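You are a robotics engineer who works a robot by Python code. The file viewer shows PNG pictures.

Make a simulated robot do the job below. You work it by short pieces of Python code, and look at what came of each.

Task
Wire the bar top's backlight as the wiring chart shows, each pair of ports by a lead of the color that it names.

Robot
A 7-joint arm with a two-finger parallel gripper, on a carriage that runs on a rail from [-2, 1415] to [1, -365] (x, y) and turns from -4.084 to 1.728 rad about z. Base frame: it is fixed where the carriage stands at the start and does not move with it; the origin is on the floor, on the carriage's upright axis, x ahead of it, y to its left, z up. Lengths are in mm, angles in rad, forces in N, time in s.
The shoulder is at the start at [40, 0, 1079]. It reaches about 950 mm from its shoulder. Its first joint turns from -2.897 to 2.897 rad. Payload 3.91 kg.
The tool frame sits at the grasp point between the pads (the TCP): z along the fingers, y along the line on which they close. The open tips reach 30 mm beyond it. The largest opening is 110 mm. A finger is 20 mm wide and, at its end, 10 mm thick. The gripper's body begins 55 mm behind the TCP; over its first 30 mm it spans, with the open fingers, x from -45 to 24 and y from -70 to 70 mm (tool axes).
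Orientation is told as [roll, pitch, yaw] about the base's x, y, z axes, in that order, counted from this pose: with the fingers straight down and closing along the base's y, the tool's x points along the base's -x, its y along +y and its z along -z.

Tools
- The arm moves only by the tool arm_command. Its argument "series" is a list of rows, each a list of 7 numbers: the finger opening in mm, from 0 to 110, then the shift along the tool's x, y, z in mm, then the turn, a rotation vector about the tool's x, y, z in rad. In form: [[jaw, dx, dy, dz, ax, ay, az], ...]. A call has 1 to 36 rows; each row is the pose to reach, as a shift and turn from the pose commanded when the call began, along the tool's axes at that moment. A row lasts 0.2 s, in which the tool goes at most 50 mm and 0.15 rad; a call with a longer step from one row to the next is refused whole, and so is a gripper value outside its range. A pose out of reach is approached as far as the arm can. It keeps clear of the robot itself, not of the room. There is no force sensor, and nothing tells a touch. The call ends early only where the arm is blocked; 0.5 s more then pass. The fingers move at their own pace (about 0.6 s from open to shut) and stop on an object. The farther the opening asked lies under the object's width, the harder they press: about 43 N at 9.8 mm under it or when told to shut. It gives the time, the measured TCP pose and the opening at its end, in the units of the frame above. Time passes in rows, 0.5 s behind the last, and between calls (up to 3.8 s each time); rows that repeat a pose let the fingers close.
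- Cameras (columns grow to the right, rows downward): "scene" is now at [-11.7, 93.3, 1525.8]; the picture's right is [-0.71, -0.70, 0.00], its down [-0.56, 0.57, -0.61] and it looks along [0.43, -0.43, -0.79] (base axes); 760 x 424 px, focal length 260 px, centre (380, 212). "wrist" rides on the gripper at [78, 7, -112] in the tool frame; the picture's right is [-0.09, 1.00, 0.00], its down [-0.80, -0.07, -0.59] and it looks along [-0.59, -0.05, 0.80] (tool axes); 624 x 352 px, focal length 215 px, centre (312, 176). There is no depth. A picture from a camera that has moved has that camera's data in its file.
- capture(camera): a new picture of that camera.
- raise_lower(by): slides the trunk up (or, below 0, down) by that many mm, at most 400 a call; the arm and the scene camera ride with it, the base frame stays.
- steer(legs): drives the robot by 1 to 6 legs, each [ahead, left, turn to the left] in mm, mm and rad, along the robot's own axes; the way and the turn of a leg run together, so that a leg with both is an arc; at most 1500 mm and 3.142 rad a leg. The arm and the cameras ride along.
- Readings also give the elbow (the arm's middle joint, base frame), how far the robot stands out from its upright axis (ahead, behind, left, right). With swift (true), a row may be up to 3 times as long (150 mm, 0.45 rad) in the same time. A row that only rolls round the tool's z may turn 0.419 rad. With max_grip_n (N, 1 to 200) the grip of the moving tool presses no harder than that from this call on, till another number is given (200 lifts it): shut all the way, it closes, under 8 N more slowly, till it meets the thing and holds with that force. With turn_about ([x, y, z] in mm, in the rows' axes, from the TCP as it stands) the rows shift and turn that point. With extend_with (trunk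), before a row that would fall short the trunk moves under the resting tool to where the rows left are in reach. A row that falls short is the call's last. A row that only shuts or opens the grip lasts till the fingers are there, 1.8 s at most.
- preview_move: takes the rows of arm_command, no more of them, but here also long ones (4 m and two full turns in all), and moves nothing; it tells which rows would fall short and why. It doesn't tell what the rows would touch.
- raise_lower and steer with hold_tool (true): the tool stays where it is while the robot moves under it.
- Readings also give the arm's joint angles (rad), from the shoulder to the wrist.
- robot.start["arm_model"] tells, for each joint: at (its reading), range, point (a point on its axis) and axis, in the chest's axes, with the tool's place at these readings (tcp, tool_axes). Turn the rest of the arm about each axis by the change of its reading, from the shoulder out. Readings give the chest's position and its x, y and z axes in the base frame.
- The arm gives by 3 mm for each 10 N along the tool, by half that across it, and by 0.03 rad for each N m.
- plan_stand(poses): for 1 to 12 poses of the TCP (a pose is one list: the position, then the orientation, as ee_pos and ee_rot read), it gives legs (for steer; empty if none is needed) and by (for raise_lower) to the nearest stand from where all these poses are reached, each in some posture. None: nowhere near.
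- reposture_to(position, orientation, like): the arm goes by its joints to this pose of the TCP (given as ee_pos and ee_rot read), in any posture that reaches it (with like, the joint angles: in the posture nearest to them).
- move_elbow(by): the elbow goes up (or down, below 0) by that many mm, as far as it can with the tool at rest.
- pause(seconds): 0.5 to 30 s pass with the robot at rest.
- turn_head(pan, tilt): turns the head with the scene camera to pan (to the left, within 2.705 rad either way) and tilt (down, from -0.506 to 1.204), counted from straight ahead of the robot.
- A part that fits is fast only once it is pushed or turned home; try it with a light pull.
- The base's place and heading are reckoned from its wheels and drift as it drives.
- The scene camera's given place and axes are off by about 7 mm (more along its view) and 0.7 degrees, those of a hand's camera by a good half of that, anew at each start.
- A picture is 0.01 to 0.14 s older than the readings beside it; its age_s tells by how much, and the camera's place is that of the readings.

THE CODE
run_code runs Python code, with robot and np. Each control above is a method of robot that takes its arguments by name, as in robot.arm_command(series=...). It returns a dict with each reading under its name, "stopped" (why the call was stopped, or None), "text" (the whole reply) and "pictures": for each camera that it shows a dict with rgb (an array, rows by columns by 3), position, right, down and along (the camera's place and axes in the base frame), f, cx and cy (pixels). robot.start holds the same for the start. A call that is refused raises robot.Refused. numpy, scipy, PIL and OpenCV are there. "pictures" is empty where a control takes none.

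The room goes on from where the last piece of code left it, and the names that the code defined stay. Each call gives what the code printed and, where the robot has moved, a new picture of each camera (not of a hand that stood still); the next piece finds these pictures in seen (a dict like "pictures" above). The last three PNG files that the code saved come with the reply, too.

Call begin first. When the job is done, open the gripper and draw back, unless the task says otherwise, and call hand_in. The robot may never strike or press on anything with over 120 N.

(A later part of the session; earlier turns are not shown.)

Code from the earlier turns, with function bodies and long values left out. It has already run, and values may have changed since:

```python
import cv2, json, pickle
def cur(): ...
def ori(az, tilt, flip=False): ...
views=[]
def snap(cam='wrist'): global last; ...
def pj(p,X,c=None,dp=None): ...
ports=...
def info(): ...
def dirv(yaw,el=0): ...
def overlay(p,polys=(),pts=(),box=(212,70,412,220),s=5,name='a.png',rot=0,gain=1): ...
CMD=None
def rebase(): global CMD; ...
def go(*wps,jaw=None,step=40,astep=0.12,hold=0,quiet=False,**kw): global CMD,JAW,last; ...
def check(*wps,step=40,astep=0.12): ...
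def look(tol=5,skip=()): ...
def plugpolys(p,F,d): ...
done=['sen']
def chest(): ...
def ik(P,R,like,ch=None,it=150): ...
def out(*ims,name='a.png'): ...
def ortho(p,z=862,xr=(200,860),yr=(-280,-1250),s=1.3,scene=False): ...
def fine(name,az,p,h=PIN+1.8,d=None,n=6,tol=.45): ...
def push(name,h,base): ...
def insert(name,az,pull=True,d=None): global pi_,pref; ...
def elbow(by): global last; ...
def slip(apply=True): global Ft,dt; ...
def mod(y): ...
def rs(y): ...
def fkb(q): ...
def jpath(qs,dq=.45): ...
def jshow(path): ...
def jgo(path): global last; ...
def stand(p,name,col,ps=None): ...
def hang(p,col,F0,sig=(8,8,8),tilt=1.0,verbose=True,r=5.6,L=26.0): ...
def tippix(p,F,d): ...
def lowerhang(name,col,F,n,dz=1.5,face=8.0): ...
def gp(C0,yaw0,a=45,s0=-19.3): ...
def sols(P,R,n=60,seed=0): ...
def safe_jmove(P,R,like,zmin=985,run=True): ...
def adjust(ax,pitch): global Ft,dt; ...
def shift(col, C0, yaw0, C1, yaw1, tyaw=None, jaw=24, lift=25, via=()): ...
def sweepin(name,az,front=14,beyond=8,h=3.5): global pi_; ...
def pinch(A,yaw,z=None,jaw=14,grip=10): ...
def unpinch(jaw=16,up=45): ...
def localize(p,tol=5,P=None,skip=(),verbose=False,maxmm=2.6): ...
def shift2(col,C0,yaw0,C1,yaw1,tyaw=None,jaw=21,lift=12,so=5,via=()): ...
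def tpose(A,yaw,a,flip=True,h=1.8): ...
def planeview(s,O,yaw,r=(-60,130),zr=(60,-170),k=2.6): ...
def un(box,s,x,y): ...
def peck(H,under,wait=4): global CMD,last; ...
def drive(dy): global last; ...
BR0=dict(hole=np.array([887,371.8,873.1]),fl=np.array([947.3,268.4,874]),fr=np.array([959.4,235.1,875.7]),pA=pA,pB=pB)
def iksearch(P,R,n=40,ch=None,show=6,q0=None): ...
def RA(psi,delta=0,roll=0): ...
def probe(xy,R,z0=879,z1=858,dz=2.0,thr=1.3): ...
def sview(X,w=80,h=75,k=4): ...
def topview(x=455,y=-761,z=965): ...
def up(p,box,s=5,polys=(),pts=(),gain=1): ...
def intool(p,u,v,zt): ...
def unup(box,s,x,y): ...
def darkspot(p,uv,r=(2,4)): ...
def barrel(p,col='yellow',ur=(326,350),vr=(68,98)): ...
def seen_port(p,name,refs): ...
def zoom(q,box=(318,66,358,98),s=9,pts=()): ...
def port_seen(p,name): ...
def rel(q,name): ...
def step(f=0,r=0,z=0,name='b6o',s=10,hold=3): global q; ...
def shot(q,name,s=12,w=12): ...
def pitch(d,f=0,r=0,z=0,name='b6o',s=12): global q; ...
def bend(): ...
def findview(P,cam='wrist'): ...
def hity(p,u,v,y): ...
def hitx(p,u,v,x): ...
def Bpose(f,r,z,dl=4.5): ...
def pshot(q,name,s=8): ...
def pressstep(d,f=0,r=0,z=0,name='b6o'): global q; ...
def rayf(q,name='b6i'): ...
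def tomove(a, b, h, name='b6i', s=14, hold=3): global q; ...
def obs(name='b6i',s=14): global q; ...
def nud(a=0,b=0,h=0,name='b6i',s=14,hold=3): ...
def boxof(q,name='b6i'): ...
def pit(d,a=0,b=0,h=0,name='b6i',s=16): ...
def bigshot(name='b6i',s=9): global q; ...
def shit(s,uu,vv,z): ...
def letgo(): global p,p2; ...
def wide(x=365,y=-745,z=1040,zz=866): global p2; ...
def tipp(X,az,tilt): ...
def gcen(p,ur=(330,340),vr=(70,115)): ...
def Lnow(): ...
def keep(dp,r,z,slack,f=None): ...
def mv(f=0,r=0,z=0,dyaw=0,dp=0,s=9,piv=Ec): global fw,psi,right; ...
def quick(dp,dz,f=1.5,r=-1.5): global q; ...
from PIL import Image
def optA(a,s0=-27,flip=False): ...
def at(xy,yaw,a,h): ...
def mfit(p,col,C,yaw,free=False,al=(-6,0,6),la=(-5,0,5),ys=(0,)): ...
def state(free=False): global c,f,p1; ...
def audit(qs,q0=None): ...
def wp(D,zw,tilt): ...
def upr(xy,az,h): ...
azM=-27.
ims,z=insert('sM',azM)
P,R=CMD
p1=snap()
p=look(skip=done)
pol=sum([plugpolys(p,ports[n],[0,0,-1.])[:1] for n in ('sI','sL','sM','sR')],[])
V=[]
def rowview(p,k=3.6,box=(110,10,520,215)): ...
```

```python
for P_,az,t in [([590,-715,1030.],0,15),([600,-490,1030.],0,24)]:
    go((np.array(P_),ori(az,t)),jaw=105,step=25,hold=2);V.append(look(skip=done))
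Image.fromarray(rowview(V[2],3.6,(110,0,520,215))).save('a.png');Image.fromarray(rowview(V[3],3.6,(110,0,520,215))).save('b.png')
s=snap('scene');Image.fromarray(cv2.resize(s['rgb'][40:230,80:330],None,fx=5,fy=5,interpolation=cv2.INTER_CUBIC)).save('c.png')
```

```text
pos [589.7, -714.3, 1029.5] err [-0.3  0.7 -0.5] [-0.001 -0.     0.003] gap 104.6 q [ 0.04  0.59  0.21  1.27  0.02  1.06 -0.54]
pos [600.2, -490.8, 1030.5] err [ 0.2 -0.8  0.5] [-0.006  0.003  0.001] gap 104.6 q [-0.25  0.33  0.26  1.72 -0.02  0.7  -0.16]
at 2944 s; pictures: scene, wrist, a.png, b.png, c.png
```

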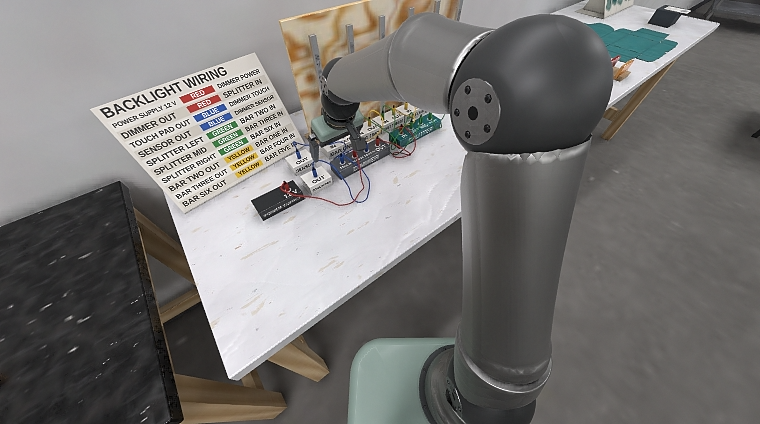

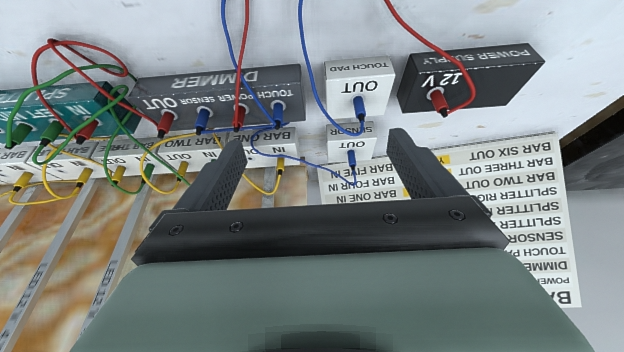

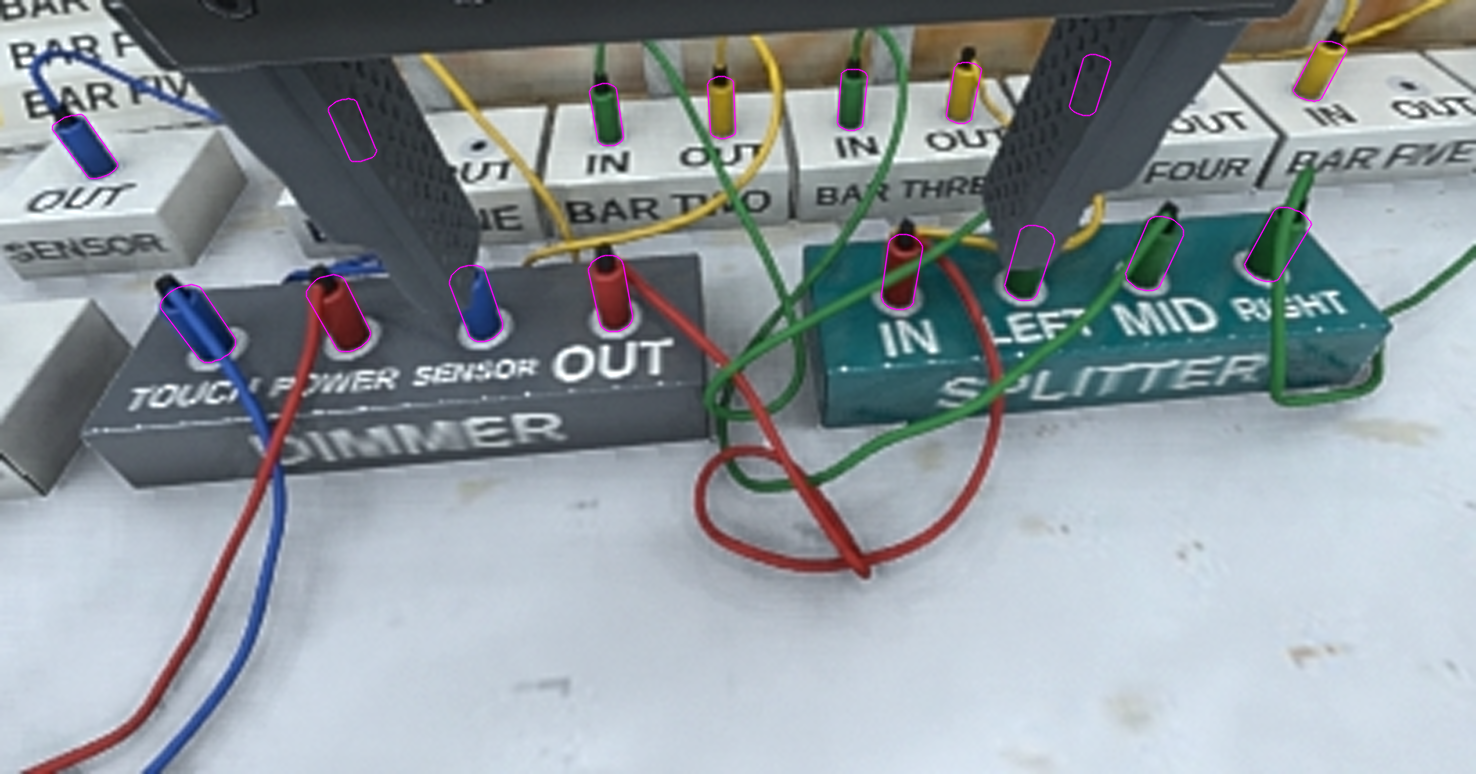

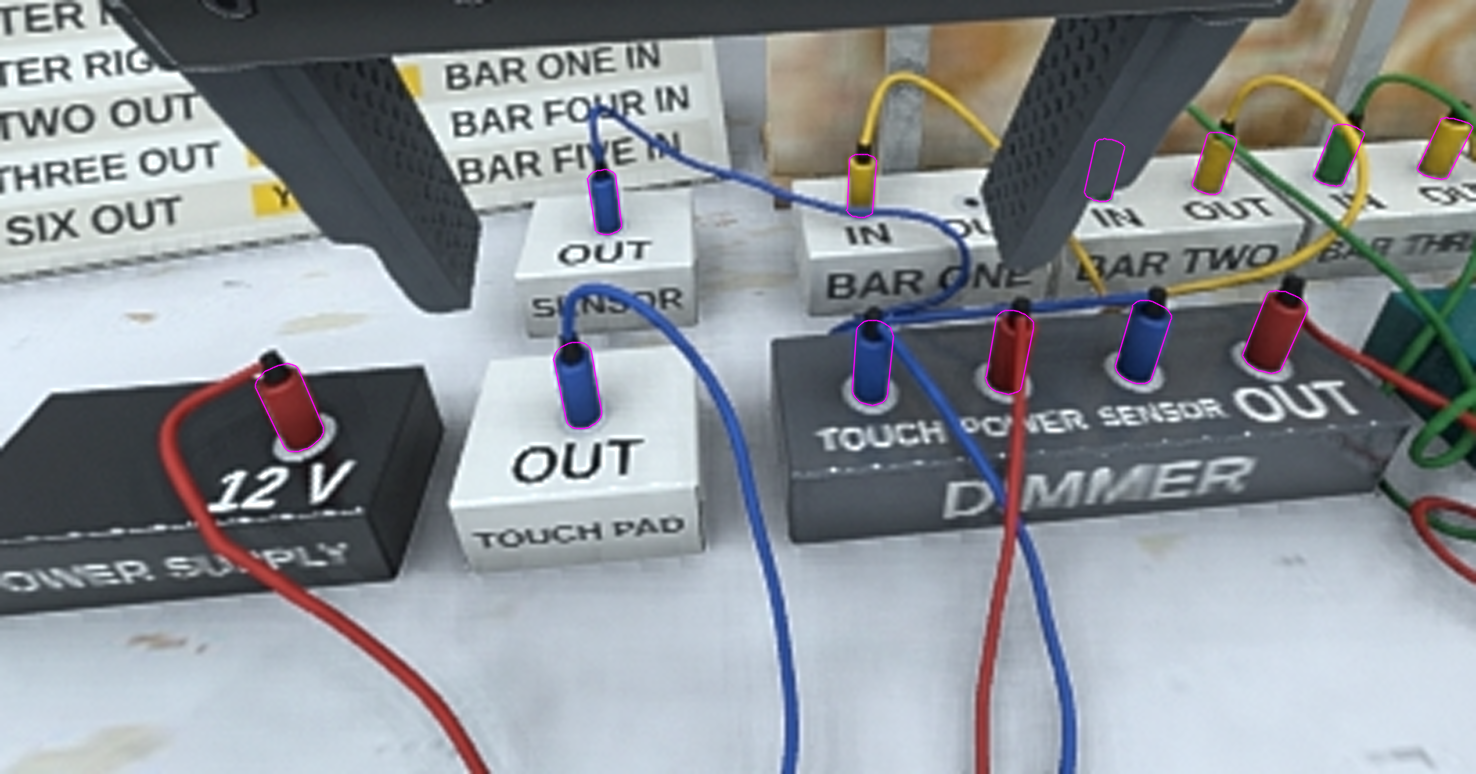

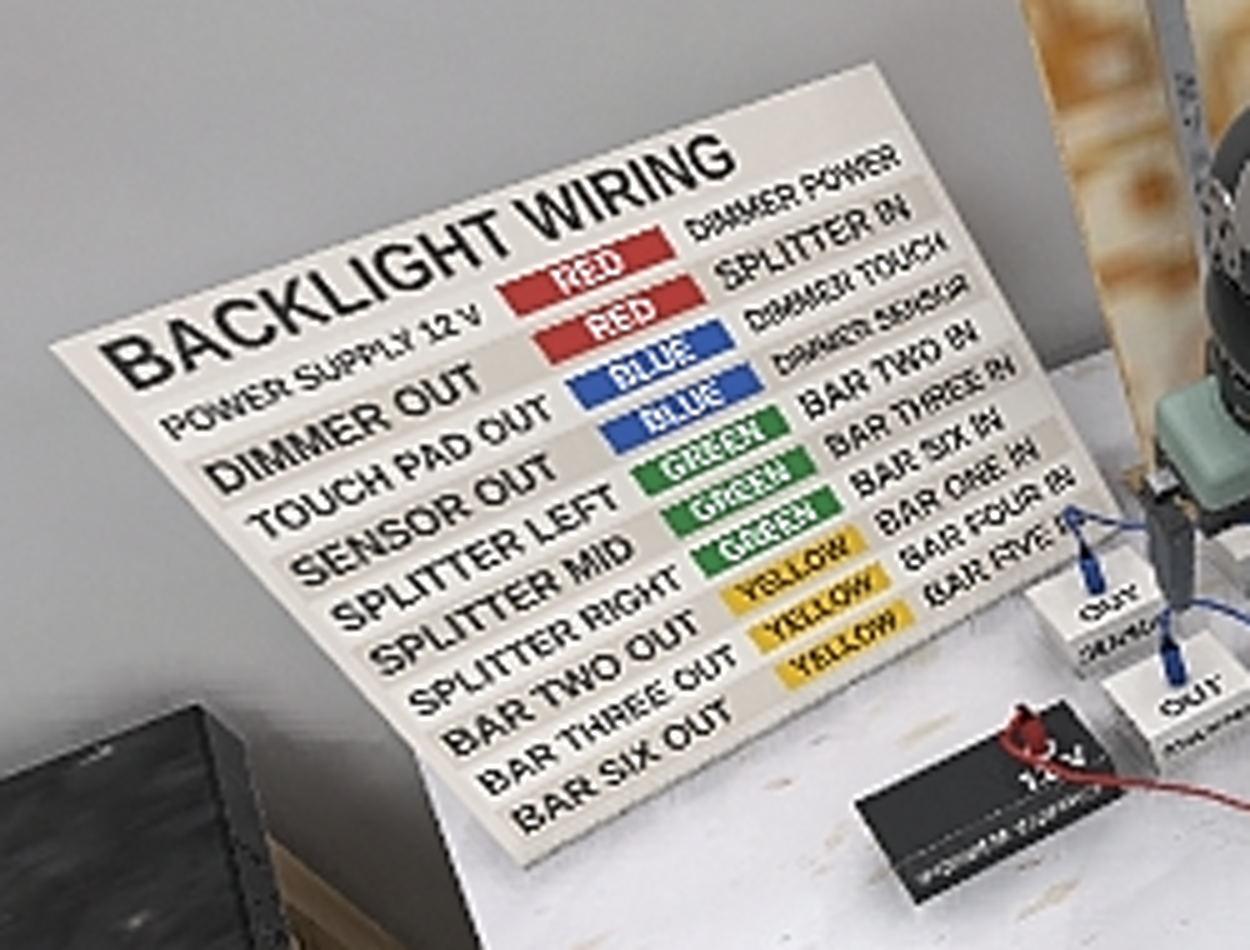

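```python
go((np.array([520,-620,1070.]),ori(-10,20)),(np.array([470,-880,1070.]),ori(-35,20)),jaw=46,step=30,hold=1)
last=robot.raise_lower(by=130,hold_tool=True);rebase();info()
Gb,Rb=tpose([416,-1124],-45,52,True,h=3.0)
S=iksearch(Gb,Rb,n=14,show=3,q0=np.array([0.31,1.25,-0.42,1.02,-1.61,-0.5,-1.44]))
safe_jmove(Gb+[0,20,130],Rb,[0.25,0.95,-0.45,1.2,-1.6,-0.55,-1.44],zmin=1000)
go((Gb+[0,0,45],Rb),jaw=46,step=20,hold=2);p=snap()
out(overlay(p,[],[],(232,0,402,210),4,None),ortho(p,870,(360,630),(-1060,-1330),3))
```

```text
pos [470.6, -879.2, 1071.5] err [0.6 0.8 1.5] [-0.001 -0.002 -0.   ] gap 45.4 q [ 0.21  0.53  0.    1.25  0.1   1.02 -0.29]
q [0.208, 0.627, -0.002, 1.463, 0.131, 0.716, -0.337] elbow [197.3, -584.2, 1409.6] chest [0.7, -369.0, 1123.0]
[ 0.48  1.19 -0.07  1.13 -1.39 -0.34 -1.95] margin 0.87 elbow [ 186. -726. 1230.] wrist [ 289. -997. 1014.]
[ 0.77  1.25  0.5   1.13 -2.16 -0.04 -1.63] margin 0.7 elbow [ 104. -758. 1212.] wrist [ 289. -997. 1014.]
[ 0.79  1.26  0.54  1.13 -2.71 -0.03 -1.12] margin 0.15 elbow [  98. -760. 1209.] wrist [ 289. -997. 1014.]
to [ 0.26  0.96 -0.43  1.28 -1.49 -0.51 -1.6 ] ik err 0.0 hand box [  404. -1103.  1018.] [ 459. -907. 1077.]
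q [0.267, 0.953, -0.415, 1.283, -1.504, -0.508, -1.599] elbow [223.2, -664.4, 1317.0] chest [0.5, -369.0, 1127.1]
pos [404.2, -1112.3, 932.1] err [ 0.6 -0.7 -0.8] [-0.005  0.001  0.002] gap 45.4 q [ 0.32  1.14 -0.36  1.16 -1.34 -0.48 -1.77]
at 2956 s; pictures: scene, wrist, a.png
```

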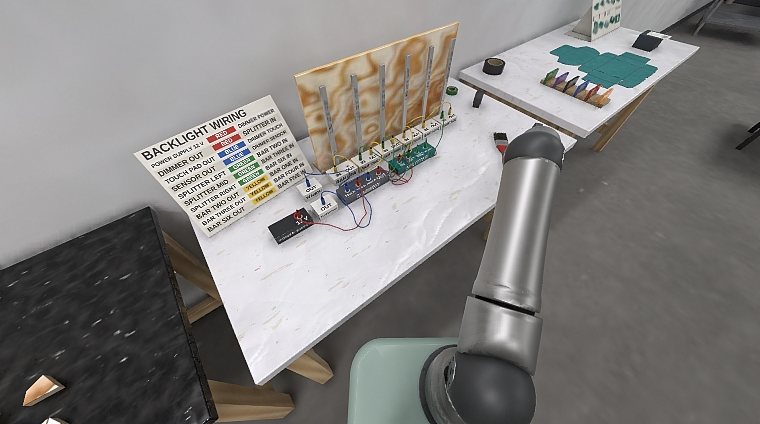

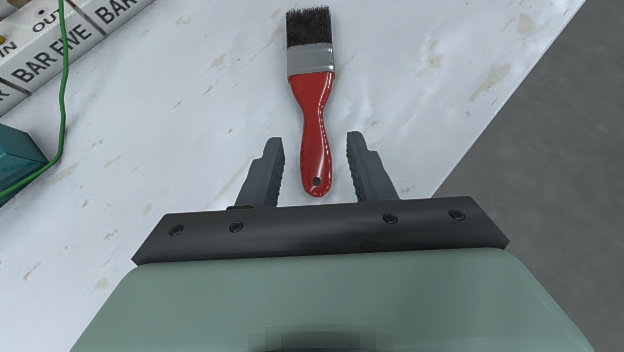

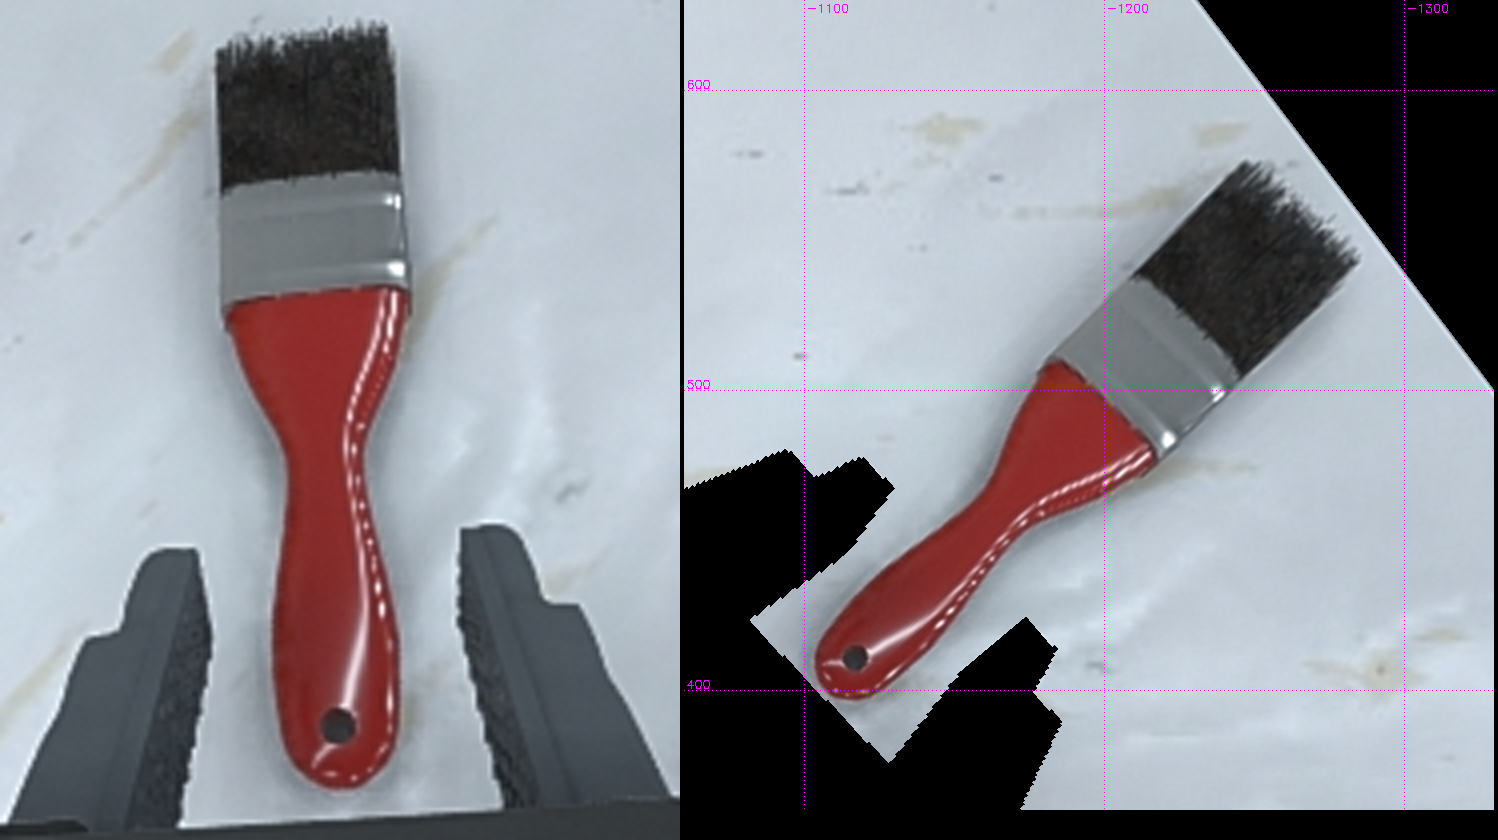

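```python
o=CMD[0]-cur()[0];Gb,Rb=tpose([418.5,-1125],-45,52,True,h=2.6)
go((Gb+o+[0,0,12],Rb),(Gb+o,Rb),jaw=42,step=8,hold=1)
go(CMD,jaw=0,hold=3,max_grip_n=200);p1=snap()
go((CMD[0]+[0,0,18],CMD[1]),step=6,hold=2);p2=snap()
last=robot.pause(seconds=20);p3=snap()
out(*[overlay(q_,[],[],(262,0,362,210),4,None) for q_ in (p1,p2,p3)])
```

```text
pos [404.5, -1113.5, 886.5] err [-1.1 -1.5 -1.8] [-0.005  0.001  0.002] gap 41.5 q [ 0.34  1.23 -0.34  1.12 -1.24 -0.47 -1.86]
pos [404.4, -1113.6, 886.5] err [-1.2 -1.6 -1.8] [-0.004  0.002  0.   ] gap 29.8 q [ 0.34  1.23 -0.34  1.12 -1.24 -0.47 -1.87]
pos [406.2, -1112.0, 906.5] err [ 0.6 -0.   0.2] [-0.003  0.004 -0.   ] gap 29.8 q [ 0.33  1.19 -0.35  1.14 -1.29 -0.48 -1.82]
at 2980 s; pictures: scene, wrist, a.png
```

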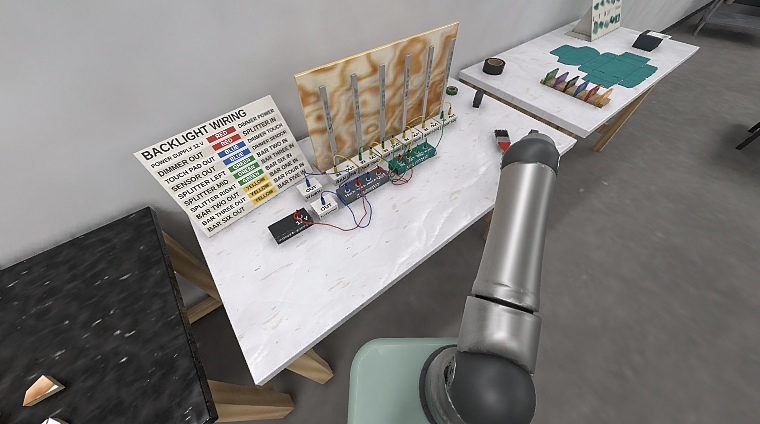

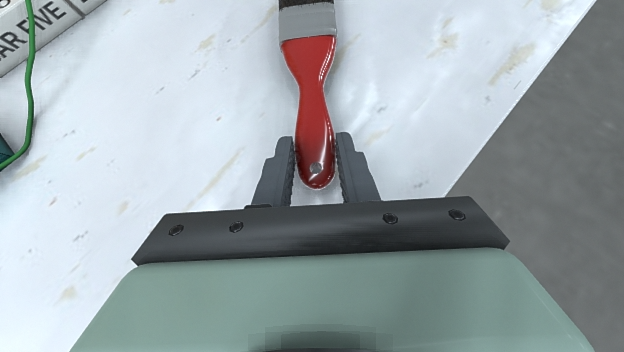

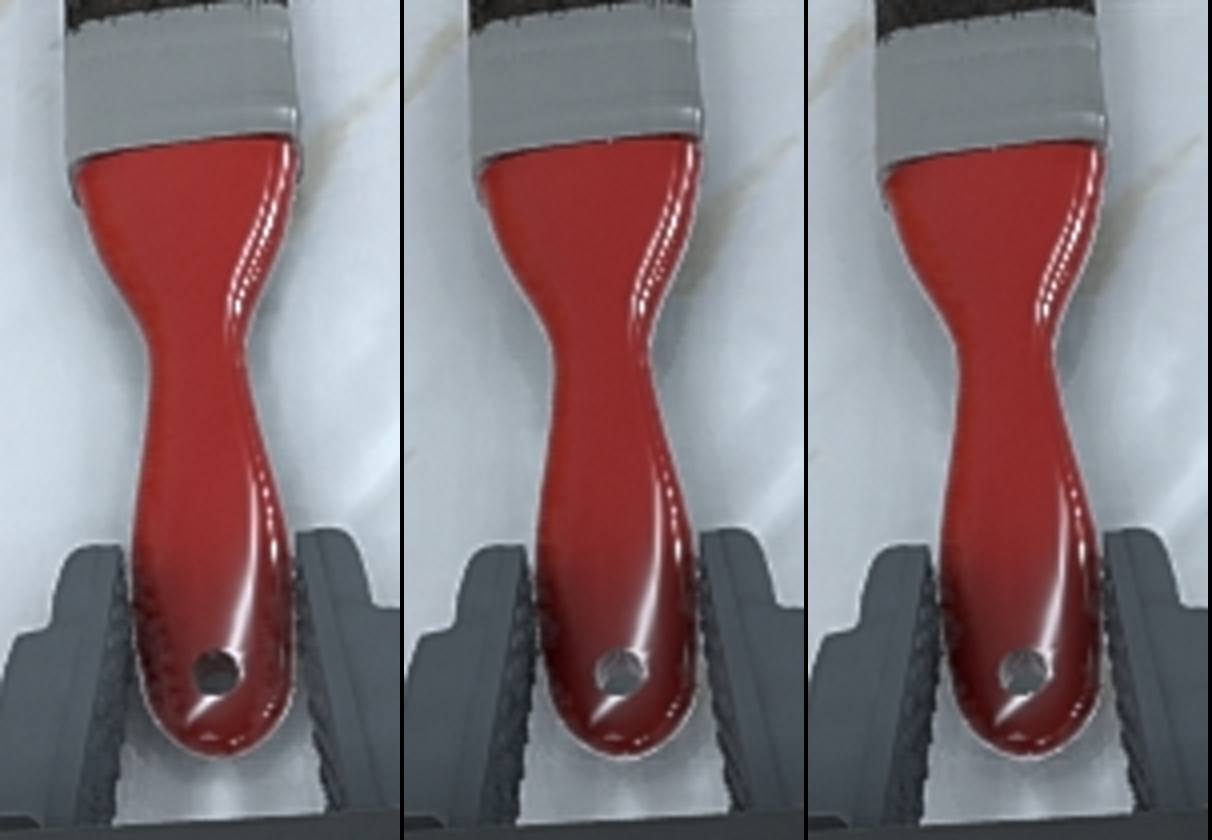

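```python
CORN=np.array([-10,0,30.]);BD=Rb.T@dirv(-45)
def baudit(qs):
    q0=np.array(last['joint angles'],float)
    for q1 in qs:
        for s_ in (.33,.67,1):
            P_,R_,_=fkb(q0+(q1-q0)*s_);c_=P_+R_@CORN;print(c_.round(0),'tip',(c_+R_@BD*205).round(0),'roll',round(np.degrees(np.arcsin(R_[2,1]))))
        q0=q1
def bp(xy,az,h,t=52): return tpose(xy,az,t,True,h=h)
q_=np.array(last['joint angles'],float);qs=[]
for (P_,R_),lk in [(bp([415,-1060],-50,190),[0.3,0.8,-0.4,1.3,-1.3,-0.4,-1.8]),(bp([500,-830],-55,210),[-0.2,0.45,-0.3,1.85,-0.6,-0.25,-2.2]),(bp([580,-620],-58,210),[-0.65,0.4,-0.3,1.9,-1.2,0.5,-1.4])]:
    q_,e,el,w=ik(P_,R_,lk);qs.append(q_);print(q_.round(2),round(e,1),el.round(0))
baudit(qs)
```

```text
[ 0.18  0.77 -0.42  1.48 -1.52 -0.38 -1.56] 0.0 [ 216. -617. 1376.]
[-0.58  0.54 -0.74  1.96 -0.47 -0.13 -2.27] 0.0 [ 248. -436. 1439.]
[-0.76  0.43 -0.33  1.98 -1.42  0.52 -1.06] 0.0 [ 224. -385. 1457.]
[  421. -1109.   939.] tip [  562. -1258.   937.] roll 1
[  420. -1087.   996.] tip [  557. -1240.   995.] roll 1
[  415. -1060.  1048.] tip [  547. -1217.  1048.] roll 0
[ 471. -990. 1065.] tip [  601. -1148.  1074.] roll 1
[ 498. -911. 1073.] tip [  623. -1074.  1083.] roll 1
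[ 500. -830. 1068.] tip [ 618. -998. 1068.] roll 0
[ 527. -746. 1039.] tip [ 641. -914. 1009.] roll 0
[ 548. -679. 1040.] tip [ 656. -850. 1010.] roll 2
[ 580. -620. 1068.] tip [ 689. -794. 1068.] roll 0
at 2980 s; pictures: none, as the robot has not moved
```

```python
go(bp([418,-1120],-46,70),bp([415,-1060],-50,205),step=16,astep=.06,hold=1)
q_=np.array(last['joint angles'],float);qs=[]
for (P_,R_),lk in [(bp([490,-830],-55,235),[-0.55,0.5,-0.7,1.9,-0.55,-0.1,-2.2]),(bp([525,-720],-57,235),[-0.68,0.42,-0.5,1.98,-1.0,0.25,-1.6]),(bp([560,-620],-58,225),[-0.76,0.43,-0.33,1.98,-1.3,0.52,-1.2])]:
    q_,e,el,w=ik(P_,R_,lk);qs.append(q_);print(q_.round(2),round(e,1),el.round(0))
baudit(qs)
jgo(jpath(qs,.3));p3=snap()
out(*[overlay(q_,[],[],(262,0,362,210),4,None) for q_ in (p2,p3)])
```

```text
pos [403.9, -1046.2, 1089.9] err [0.1 0.4 0. ] [ 0.    -0.001  0.001] gap 29.8 q [ 0.15  0.75 -0.46  1.47 -1.57 -0.4  -1.48]
[-0.57  0.47 -0.74  1.97 -0.56 -0.08 -2.22] 0.0 [ 225. -435. 1454.]
[-1.09  0.54 -1.07  2.05 -0.99  0.02 -1.53] 0.0 [ 237. -333. 1444.]
[-0.79  0.37 -0.36  2.04 -1.42  0.52 -1.08] 0.0 [ 201. -384. 1469.]
[ 467. -992. 1090.] tip [  597. -1150.  1103.] roll 1
[ 491. -914. 1101.] tip [  615. -1077.  1115.] roll 1
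[ 490. -830. 1094.] tip [ 608. -998. 1094.] roll 0
[ 504. -792. 1087.] tip [ 621. -961. 1082.] roll 0
[ 516. -755. 1087.] tip [ 630. -925. 1082.] roll 0
[ 525. -720. 1094.] tip [ 637. -892. 1094.] roll 0
[ 531. -688. 1067.] tip [ 638. -862. 1054.] roll 1
[ 543. -653. 1064.] tip [ 649. -828. 1051.] roll 1
[ 560. -620. 1084.] tip [ 669. -794. 1084.] roll 0
q [-0.78, 0.368, -0.351, 2.039, -1.431, 0.52, -1.061] elbow [203.5, -384.1, 1470.0] chest [0.9, -369.4, 1123.7]
at 2994 s; pictures: scene, wrist, a.png
```

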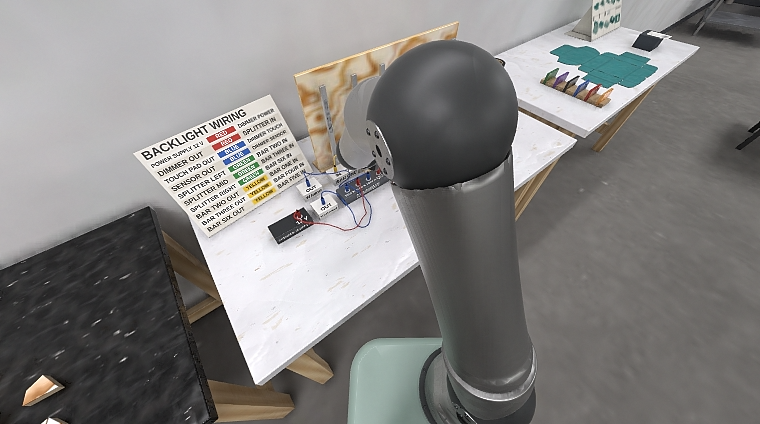

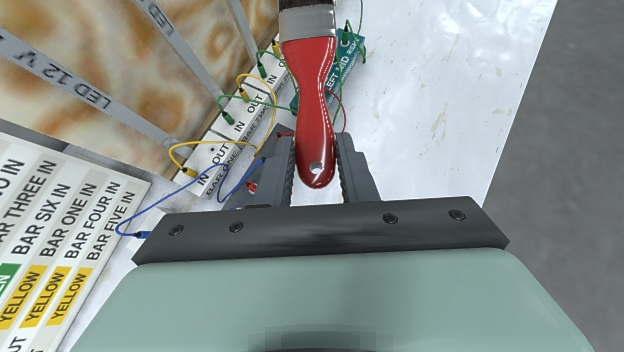

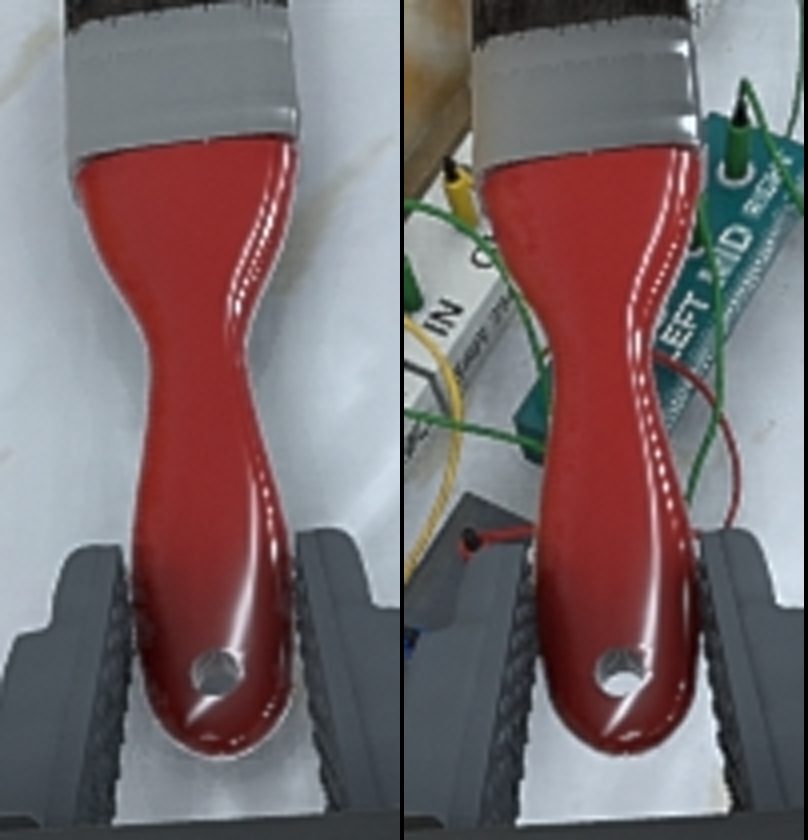

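```python
drive(800)
r=robot.turn_head(pan=0.75,tilt=0.85)
s=snap('scene');p3=snap()
Image.fromarray(ortho(s,866,(310,1090),(900,-100),1.1,scene=True)).save('a.png')
Image.fromarray(cv2.resize(BR0['pB']['rgb'],None,fx=2,fy=2,interpolation=cv2.INTER_CUBIC)).save('b.png');print(BR0['pB']['ee_pos'],BR0['pB']['position'])
```

```text
[-2.0, 425.4, -0.658] None [549.7, 190.8, 1107.5]
[ 740.4  328.4 1062.1] [ 607.9  337.5 1097.5]
at 3000 s; pictures: scene, wrist, a.png, b.png
```

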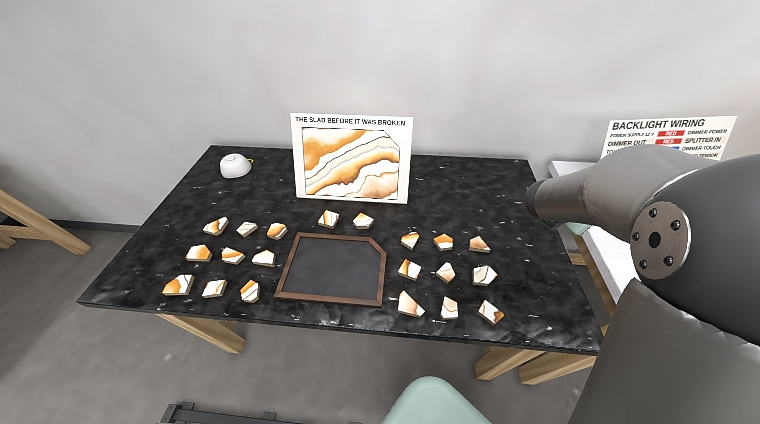

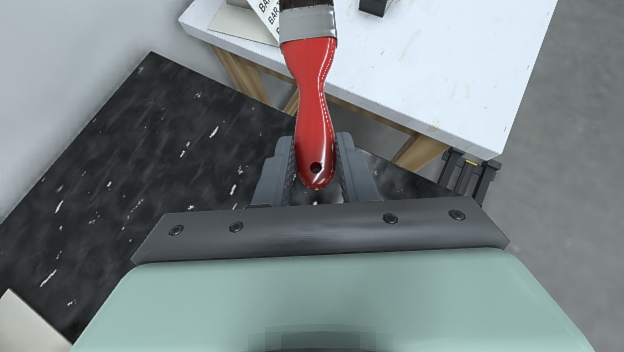

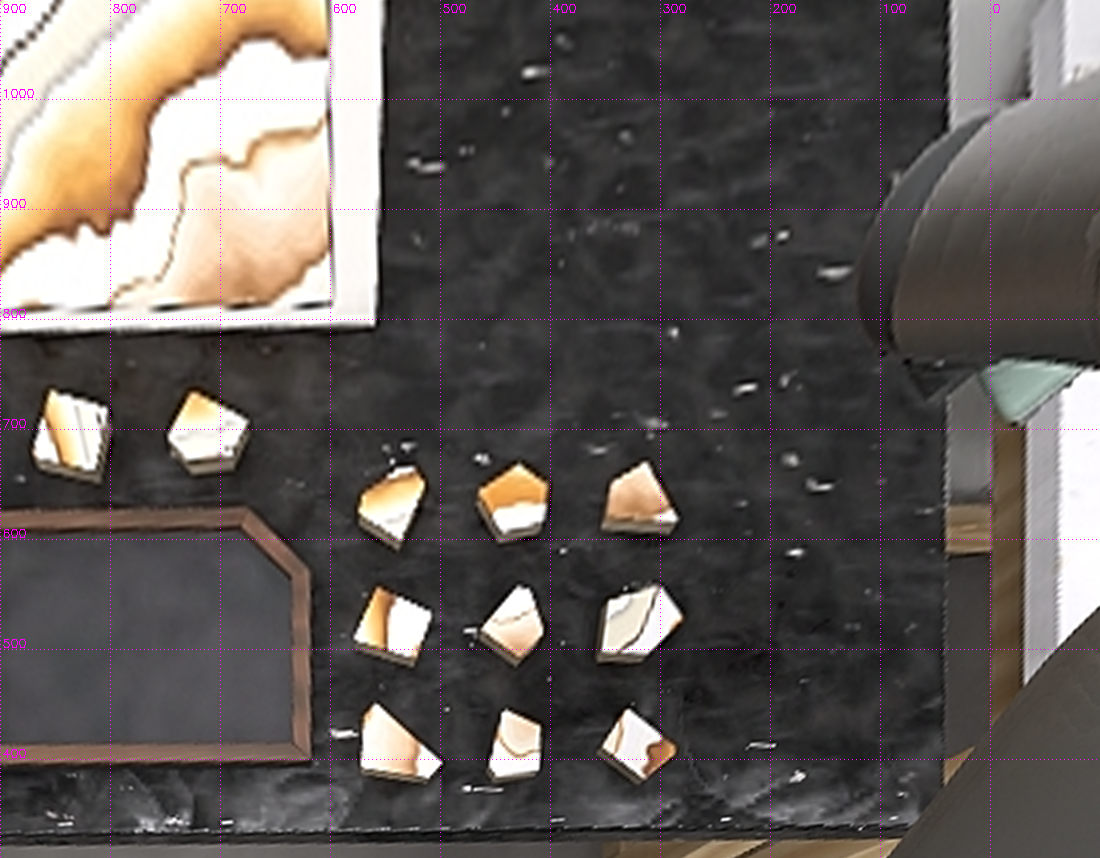

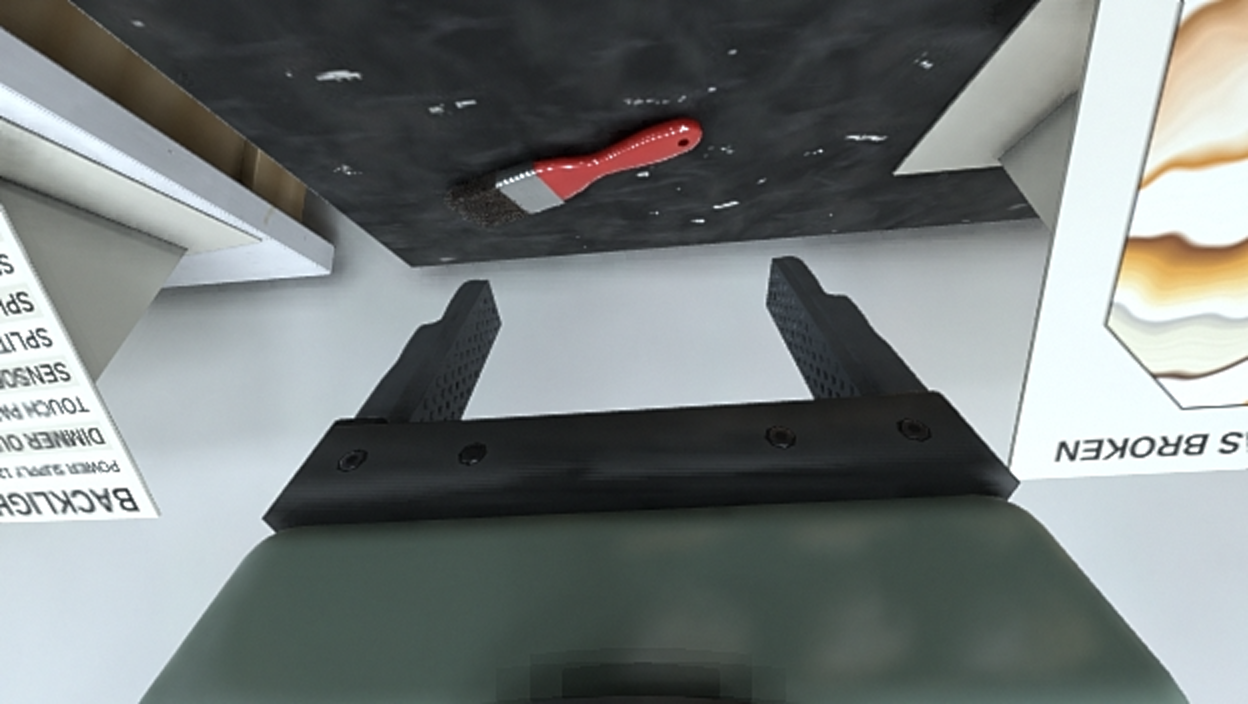

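```python
drive(45)
last=robot.raise_lower(by=-90,hold_tool=True);rebase();info()
W=[bp([700,320],-57,170),bp([820,345],-57,90,54),bp([856,347],-57,35,54),bp([856,347],-57,3,54)]
q_=np.array(last['joint angles'],float)
for P_,R_ in W:
    q_,e,el,w=ik(P_,R_,q_);print(P_.round(0),q_.round(2),round(e,1),el.round(0),w.round(0))
check(*W)
```

```text
[-0.1, 471.7, -0.654] None [549.7, 234.8, 1107.6]
q [-0.742, 0.223, -0.295, 1.939, -1.141, 0.627, -1.457] elbow [150.5, 446.3, 1402.1] chest [-0.9, 471.9, 1036.2]
[ 690.  335. 1055.] [-0.82  0.6  -0.19  1.51 -1.01  0.78 -1.45] 0.0 [ 273.  482. 1330.] [ 603.  470. 1181.]
[810. 360. 974.] [-0.79  1.03 -0.13  0.95 -0.95  0.9  -1.54] 0.0 [ 373.  489. 1200.] [ 720.  500. 1095.]
[846. 362. 919.] [-0.76  1.26 -0.1   0.63 -0.92  0.96 -1.61] 0.0 [ 402.  483. 1117.] [ 756.  502. 1040.]
[846. 362. 887.] [-0.76  1.31 -0.11  0.63 -0.93  0.93 -1.57] 0.0 [ 406.  484. 1099.] [ 756.  502. 1008.]
every row is in reach
at 3003 s; pictures: scene, wrist
```

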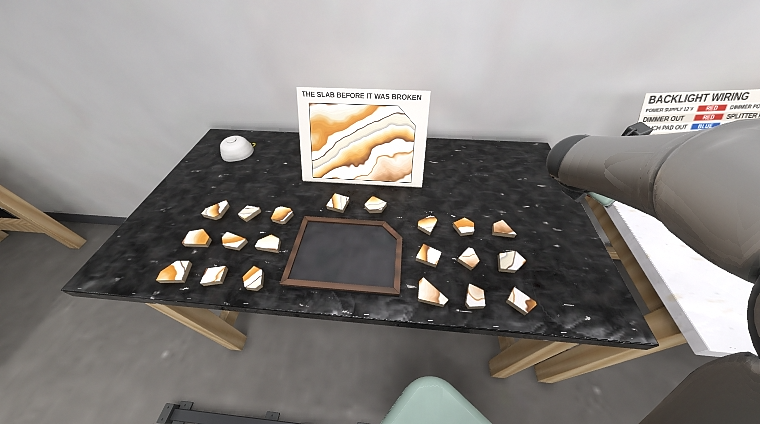

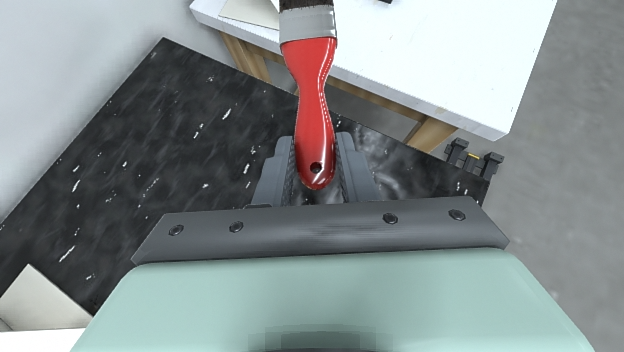

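```python
go(W[0],W[1],step=18,astep=.06,hold=2)
p=snap()
br=lambda im:np.clip(im.astype(float)*1.5,0,255).astype(np.uint8)
out(br(ortho(BR0['top'],860,(790,1060),(450,100),2.2)),br(ortho(p,860,(790,1060),(450,100),2.2)))
Image.fromarray(sview(np.array([820,430,940.]),90,70,5)).save('b.png')
```

```text
pos [809.4, 359.4, 974.6] err [-0.6 -1.   0.3] [ 0.004  0.001 -0.003] gap 29.8 q [-0.78  1.03 -0.12  0.94 -0.96  0.9  -1.54]
at 3007 s; pictures: scene, wrist, a.png, b.png
```

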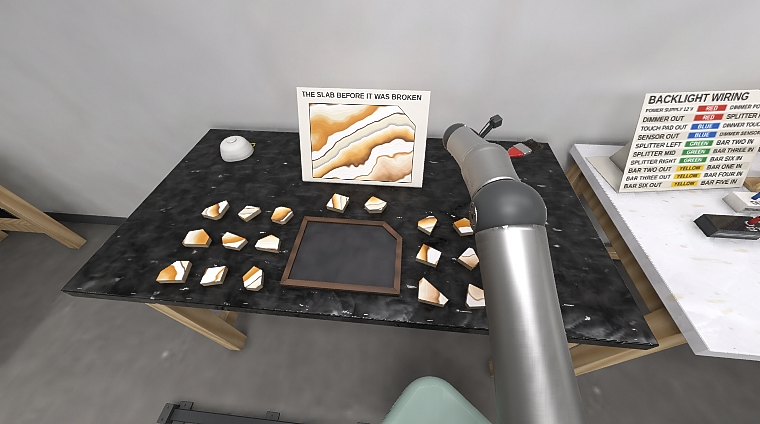

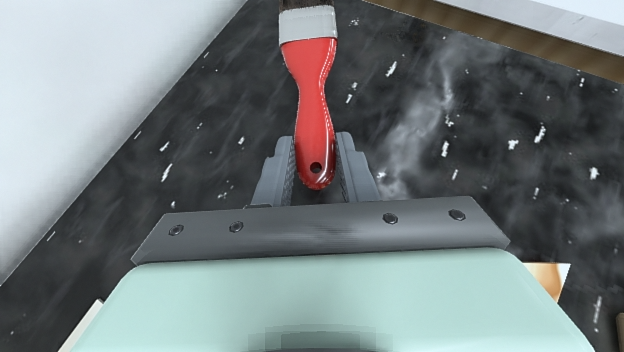

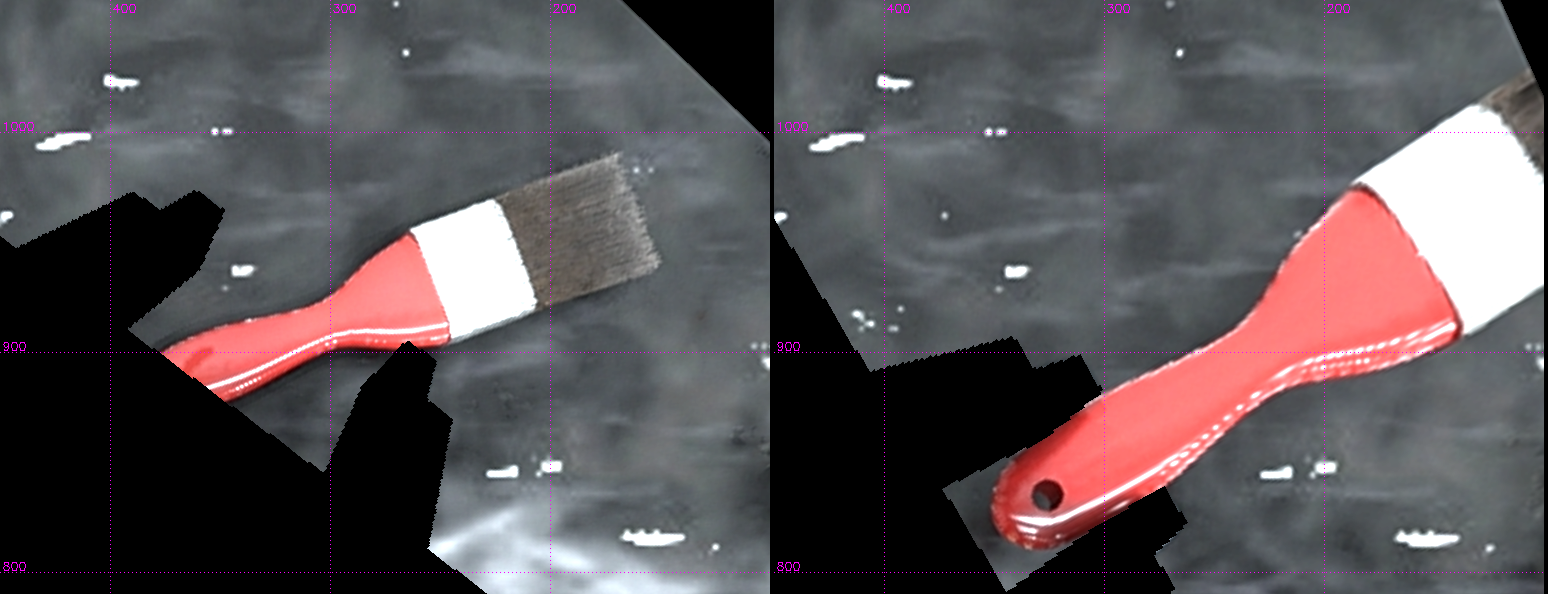

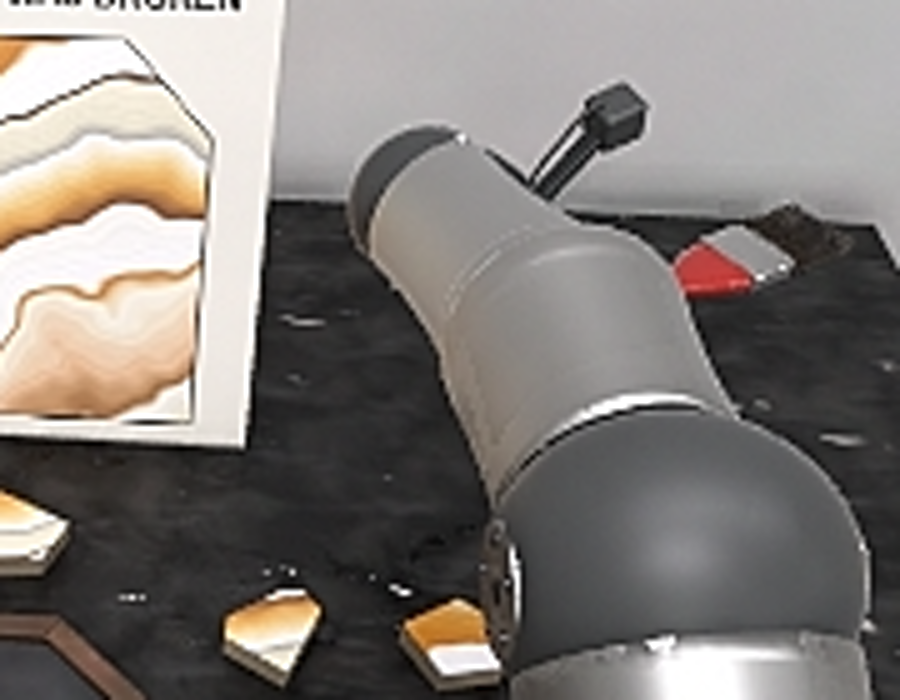

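```python
W=[bp([859,350],-59,35,54),bp([859,350],-59,10,54)];check(*W,bp([859,350],-59,3,54))
go(*W,step=10,astep=.05,hold=2);o=CMD[0]-cur()[0]
G,R=bp([859,350],-59,3.2,54);go((G+o,R),step=3,hold=3);p1=snap()
out(overlay(p2,[],[],(242,0,382,210),3.5,None),overlay(p1,[],[],(242,0,382,210),3.5,None),sview(np.array([840,400,920.]),70,60,5))
```

```text
every row is in reach
pos [849.9, 364.2, 893.5] err [ 0.4 -1.6 -0.8] [ 0.006  0.001 -0.004] gap 29.8 q [-0.75  1.36 -0.08  0.49 -0.91  1.02 -1.61]
pos [850.1, 366.6, 886.8] err [ 0.9 -0.7 -1.4] [ 0.003 -0.002 -0.004] gap 29.8 q [-0.76  1.37 -0.09  0.49 -0.91  1.02 -1.6 ]
at 3011 s; pictures: scene, wrist, a.png
```

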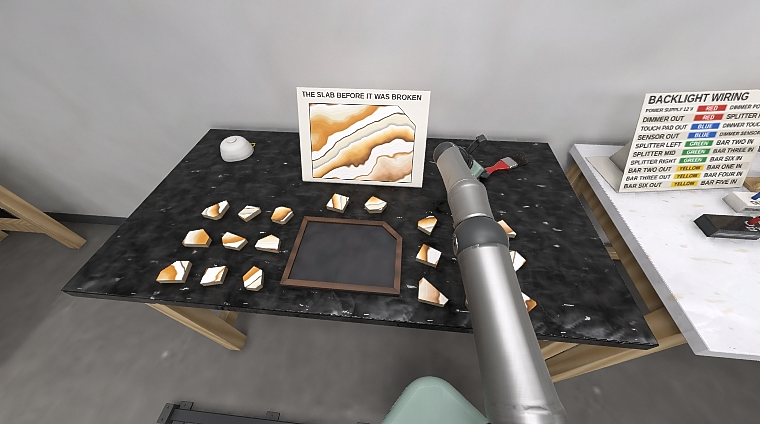

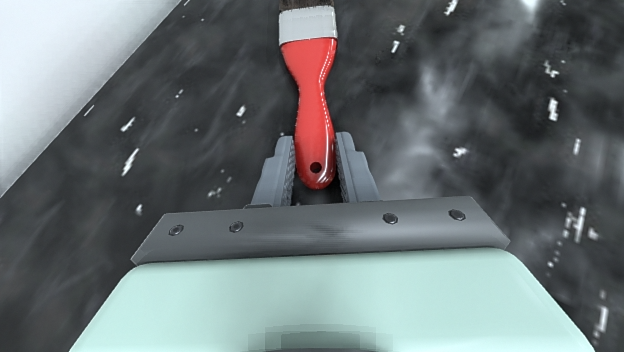

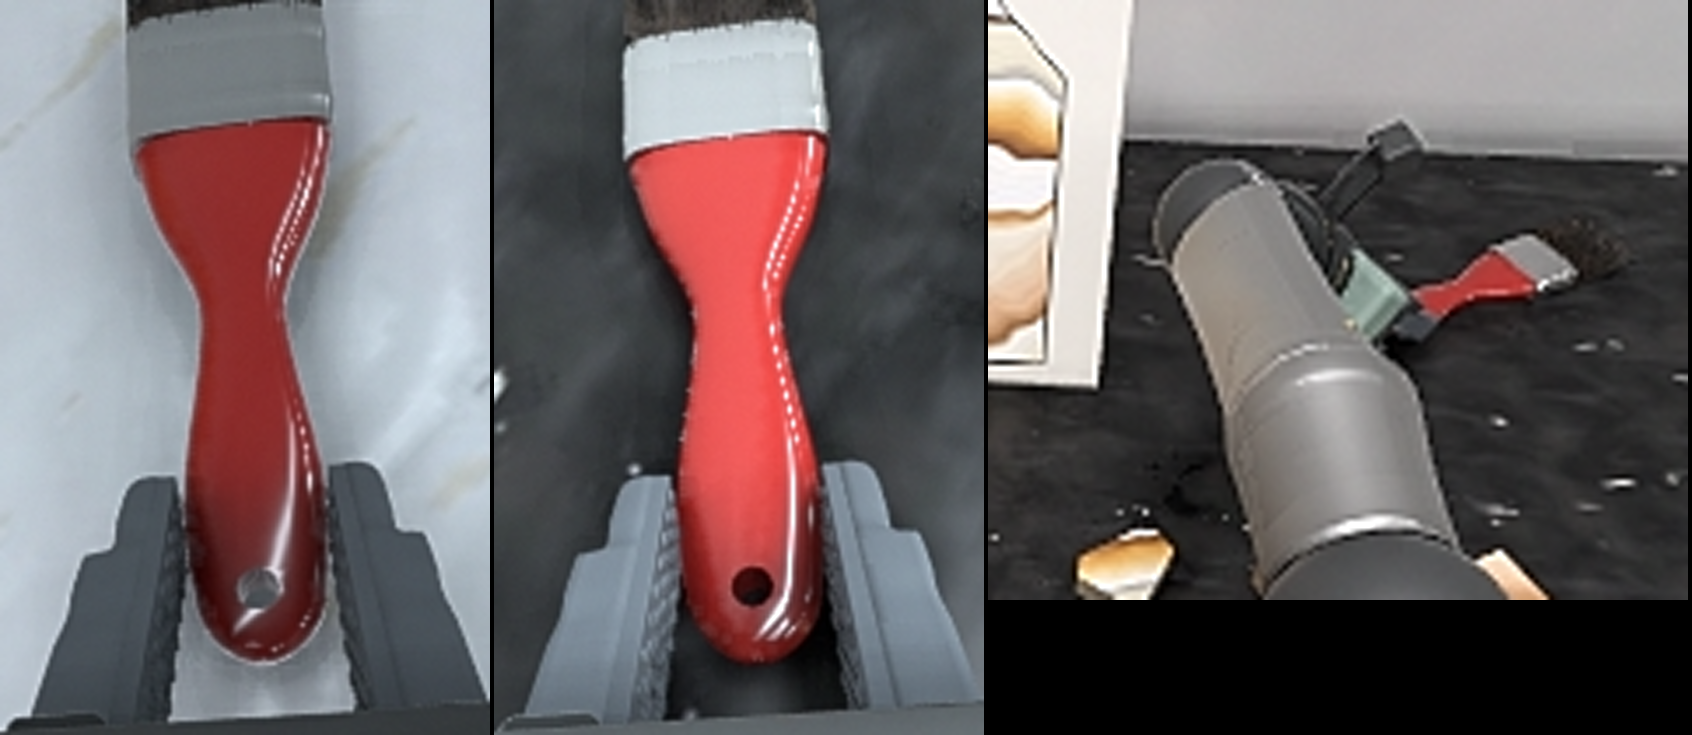

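```python
go(CMD,jaw=34,hold=2,quiet=True);go(CMD,jaw=60,hold=1,quiet=True)
go((CMD[0]+[-6,0,45],CMD[1]),step=12,hold=1,quiet=True)
G,R=tpose([899,331],-35,52,True,h=4);go((G+[-25,0,70],R),(G+[-5,0,45],R),jaw=70,step=15,hold=2)
p=snap()
Image.fromarray(np.hstack([ortho(BR0['top'],870,(830,1010),(400,150),3.2),ortho(p,870,(830,1010),(400,150),3.2)])).save('a.png')
k=[i for i,v in enumerate(views) if v is BR0['top']][0]
print([(i,views[i]['cam'],views[i]['ee_pos'].round(0).tolist()) for i in range(k-3,k+10)])
out(*[overlay(views[i],[],[],(232,20,402,210),3.2,None) for i in (k+1,k+2,k+3)],name='b.png')
```

```text
pos [880.1, 339.8, 934.2] err [ 0.4 -1.2  0.3] [ 0.001  0.    -0.003] gap 69.8 q [-0.62  1.18  0.04  0.73 -0.93  0.62 -1.94]
[(473, 'wrist', [560.0, 330.0, 1082.0]), (474, 'scene', [560.0, 330.0, 1082.0]), (475, 'wrist', [740.0, 328.0, 1062.0]), (476, 'wrist', [881.0, 342.0, 935.0]), (477, 'wrist', [886.0, 341.0, 888.0]), (478, 'wrist', [886.0, 341.0, 888.0]), (479, 'wrist', [801.0, 275.0, 966.0]), (480, 'wrist', [839.0, 275.0, 888.0]), (481, 'wrist', [839.0, 275.0, 888.0]), (482, 'wrist', [840.0, 274.0, 920.0]), (483, 'wrist', [542.0, -442.0, 1090.0]), (484, 'wrist', [380.0, -762.0, 892.0]), (485, 'wrist', [380.0, -762.0, 892.0])]
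at 3017 s; pictures: scene, wrist, a.png, b.png
```

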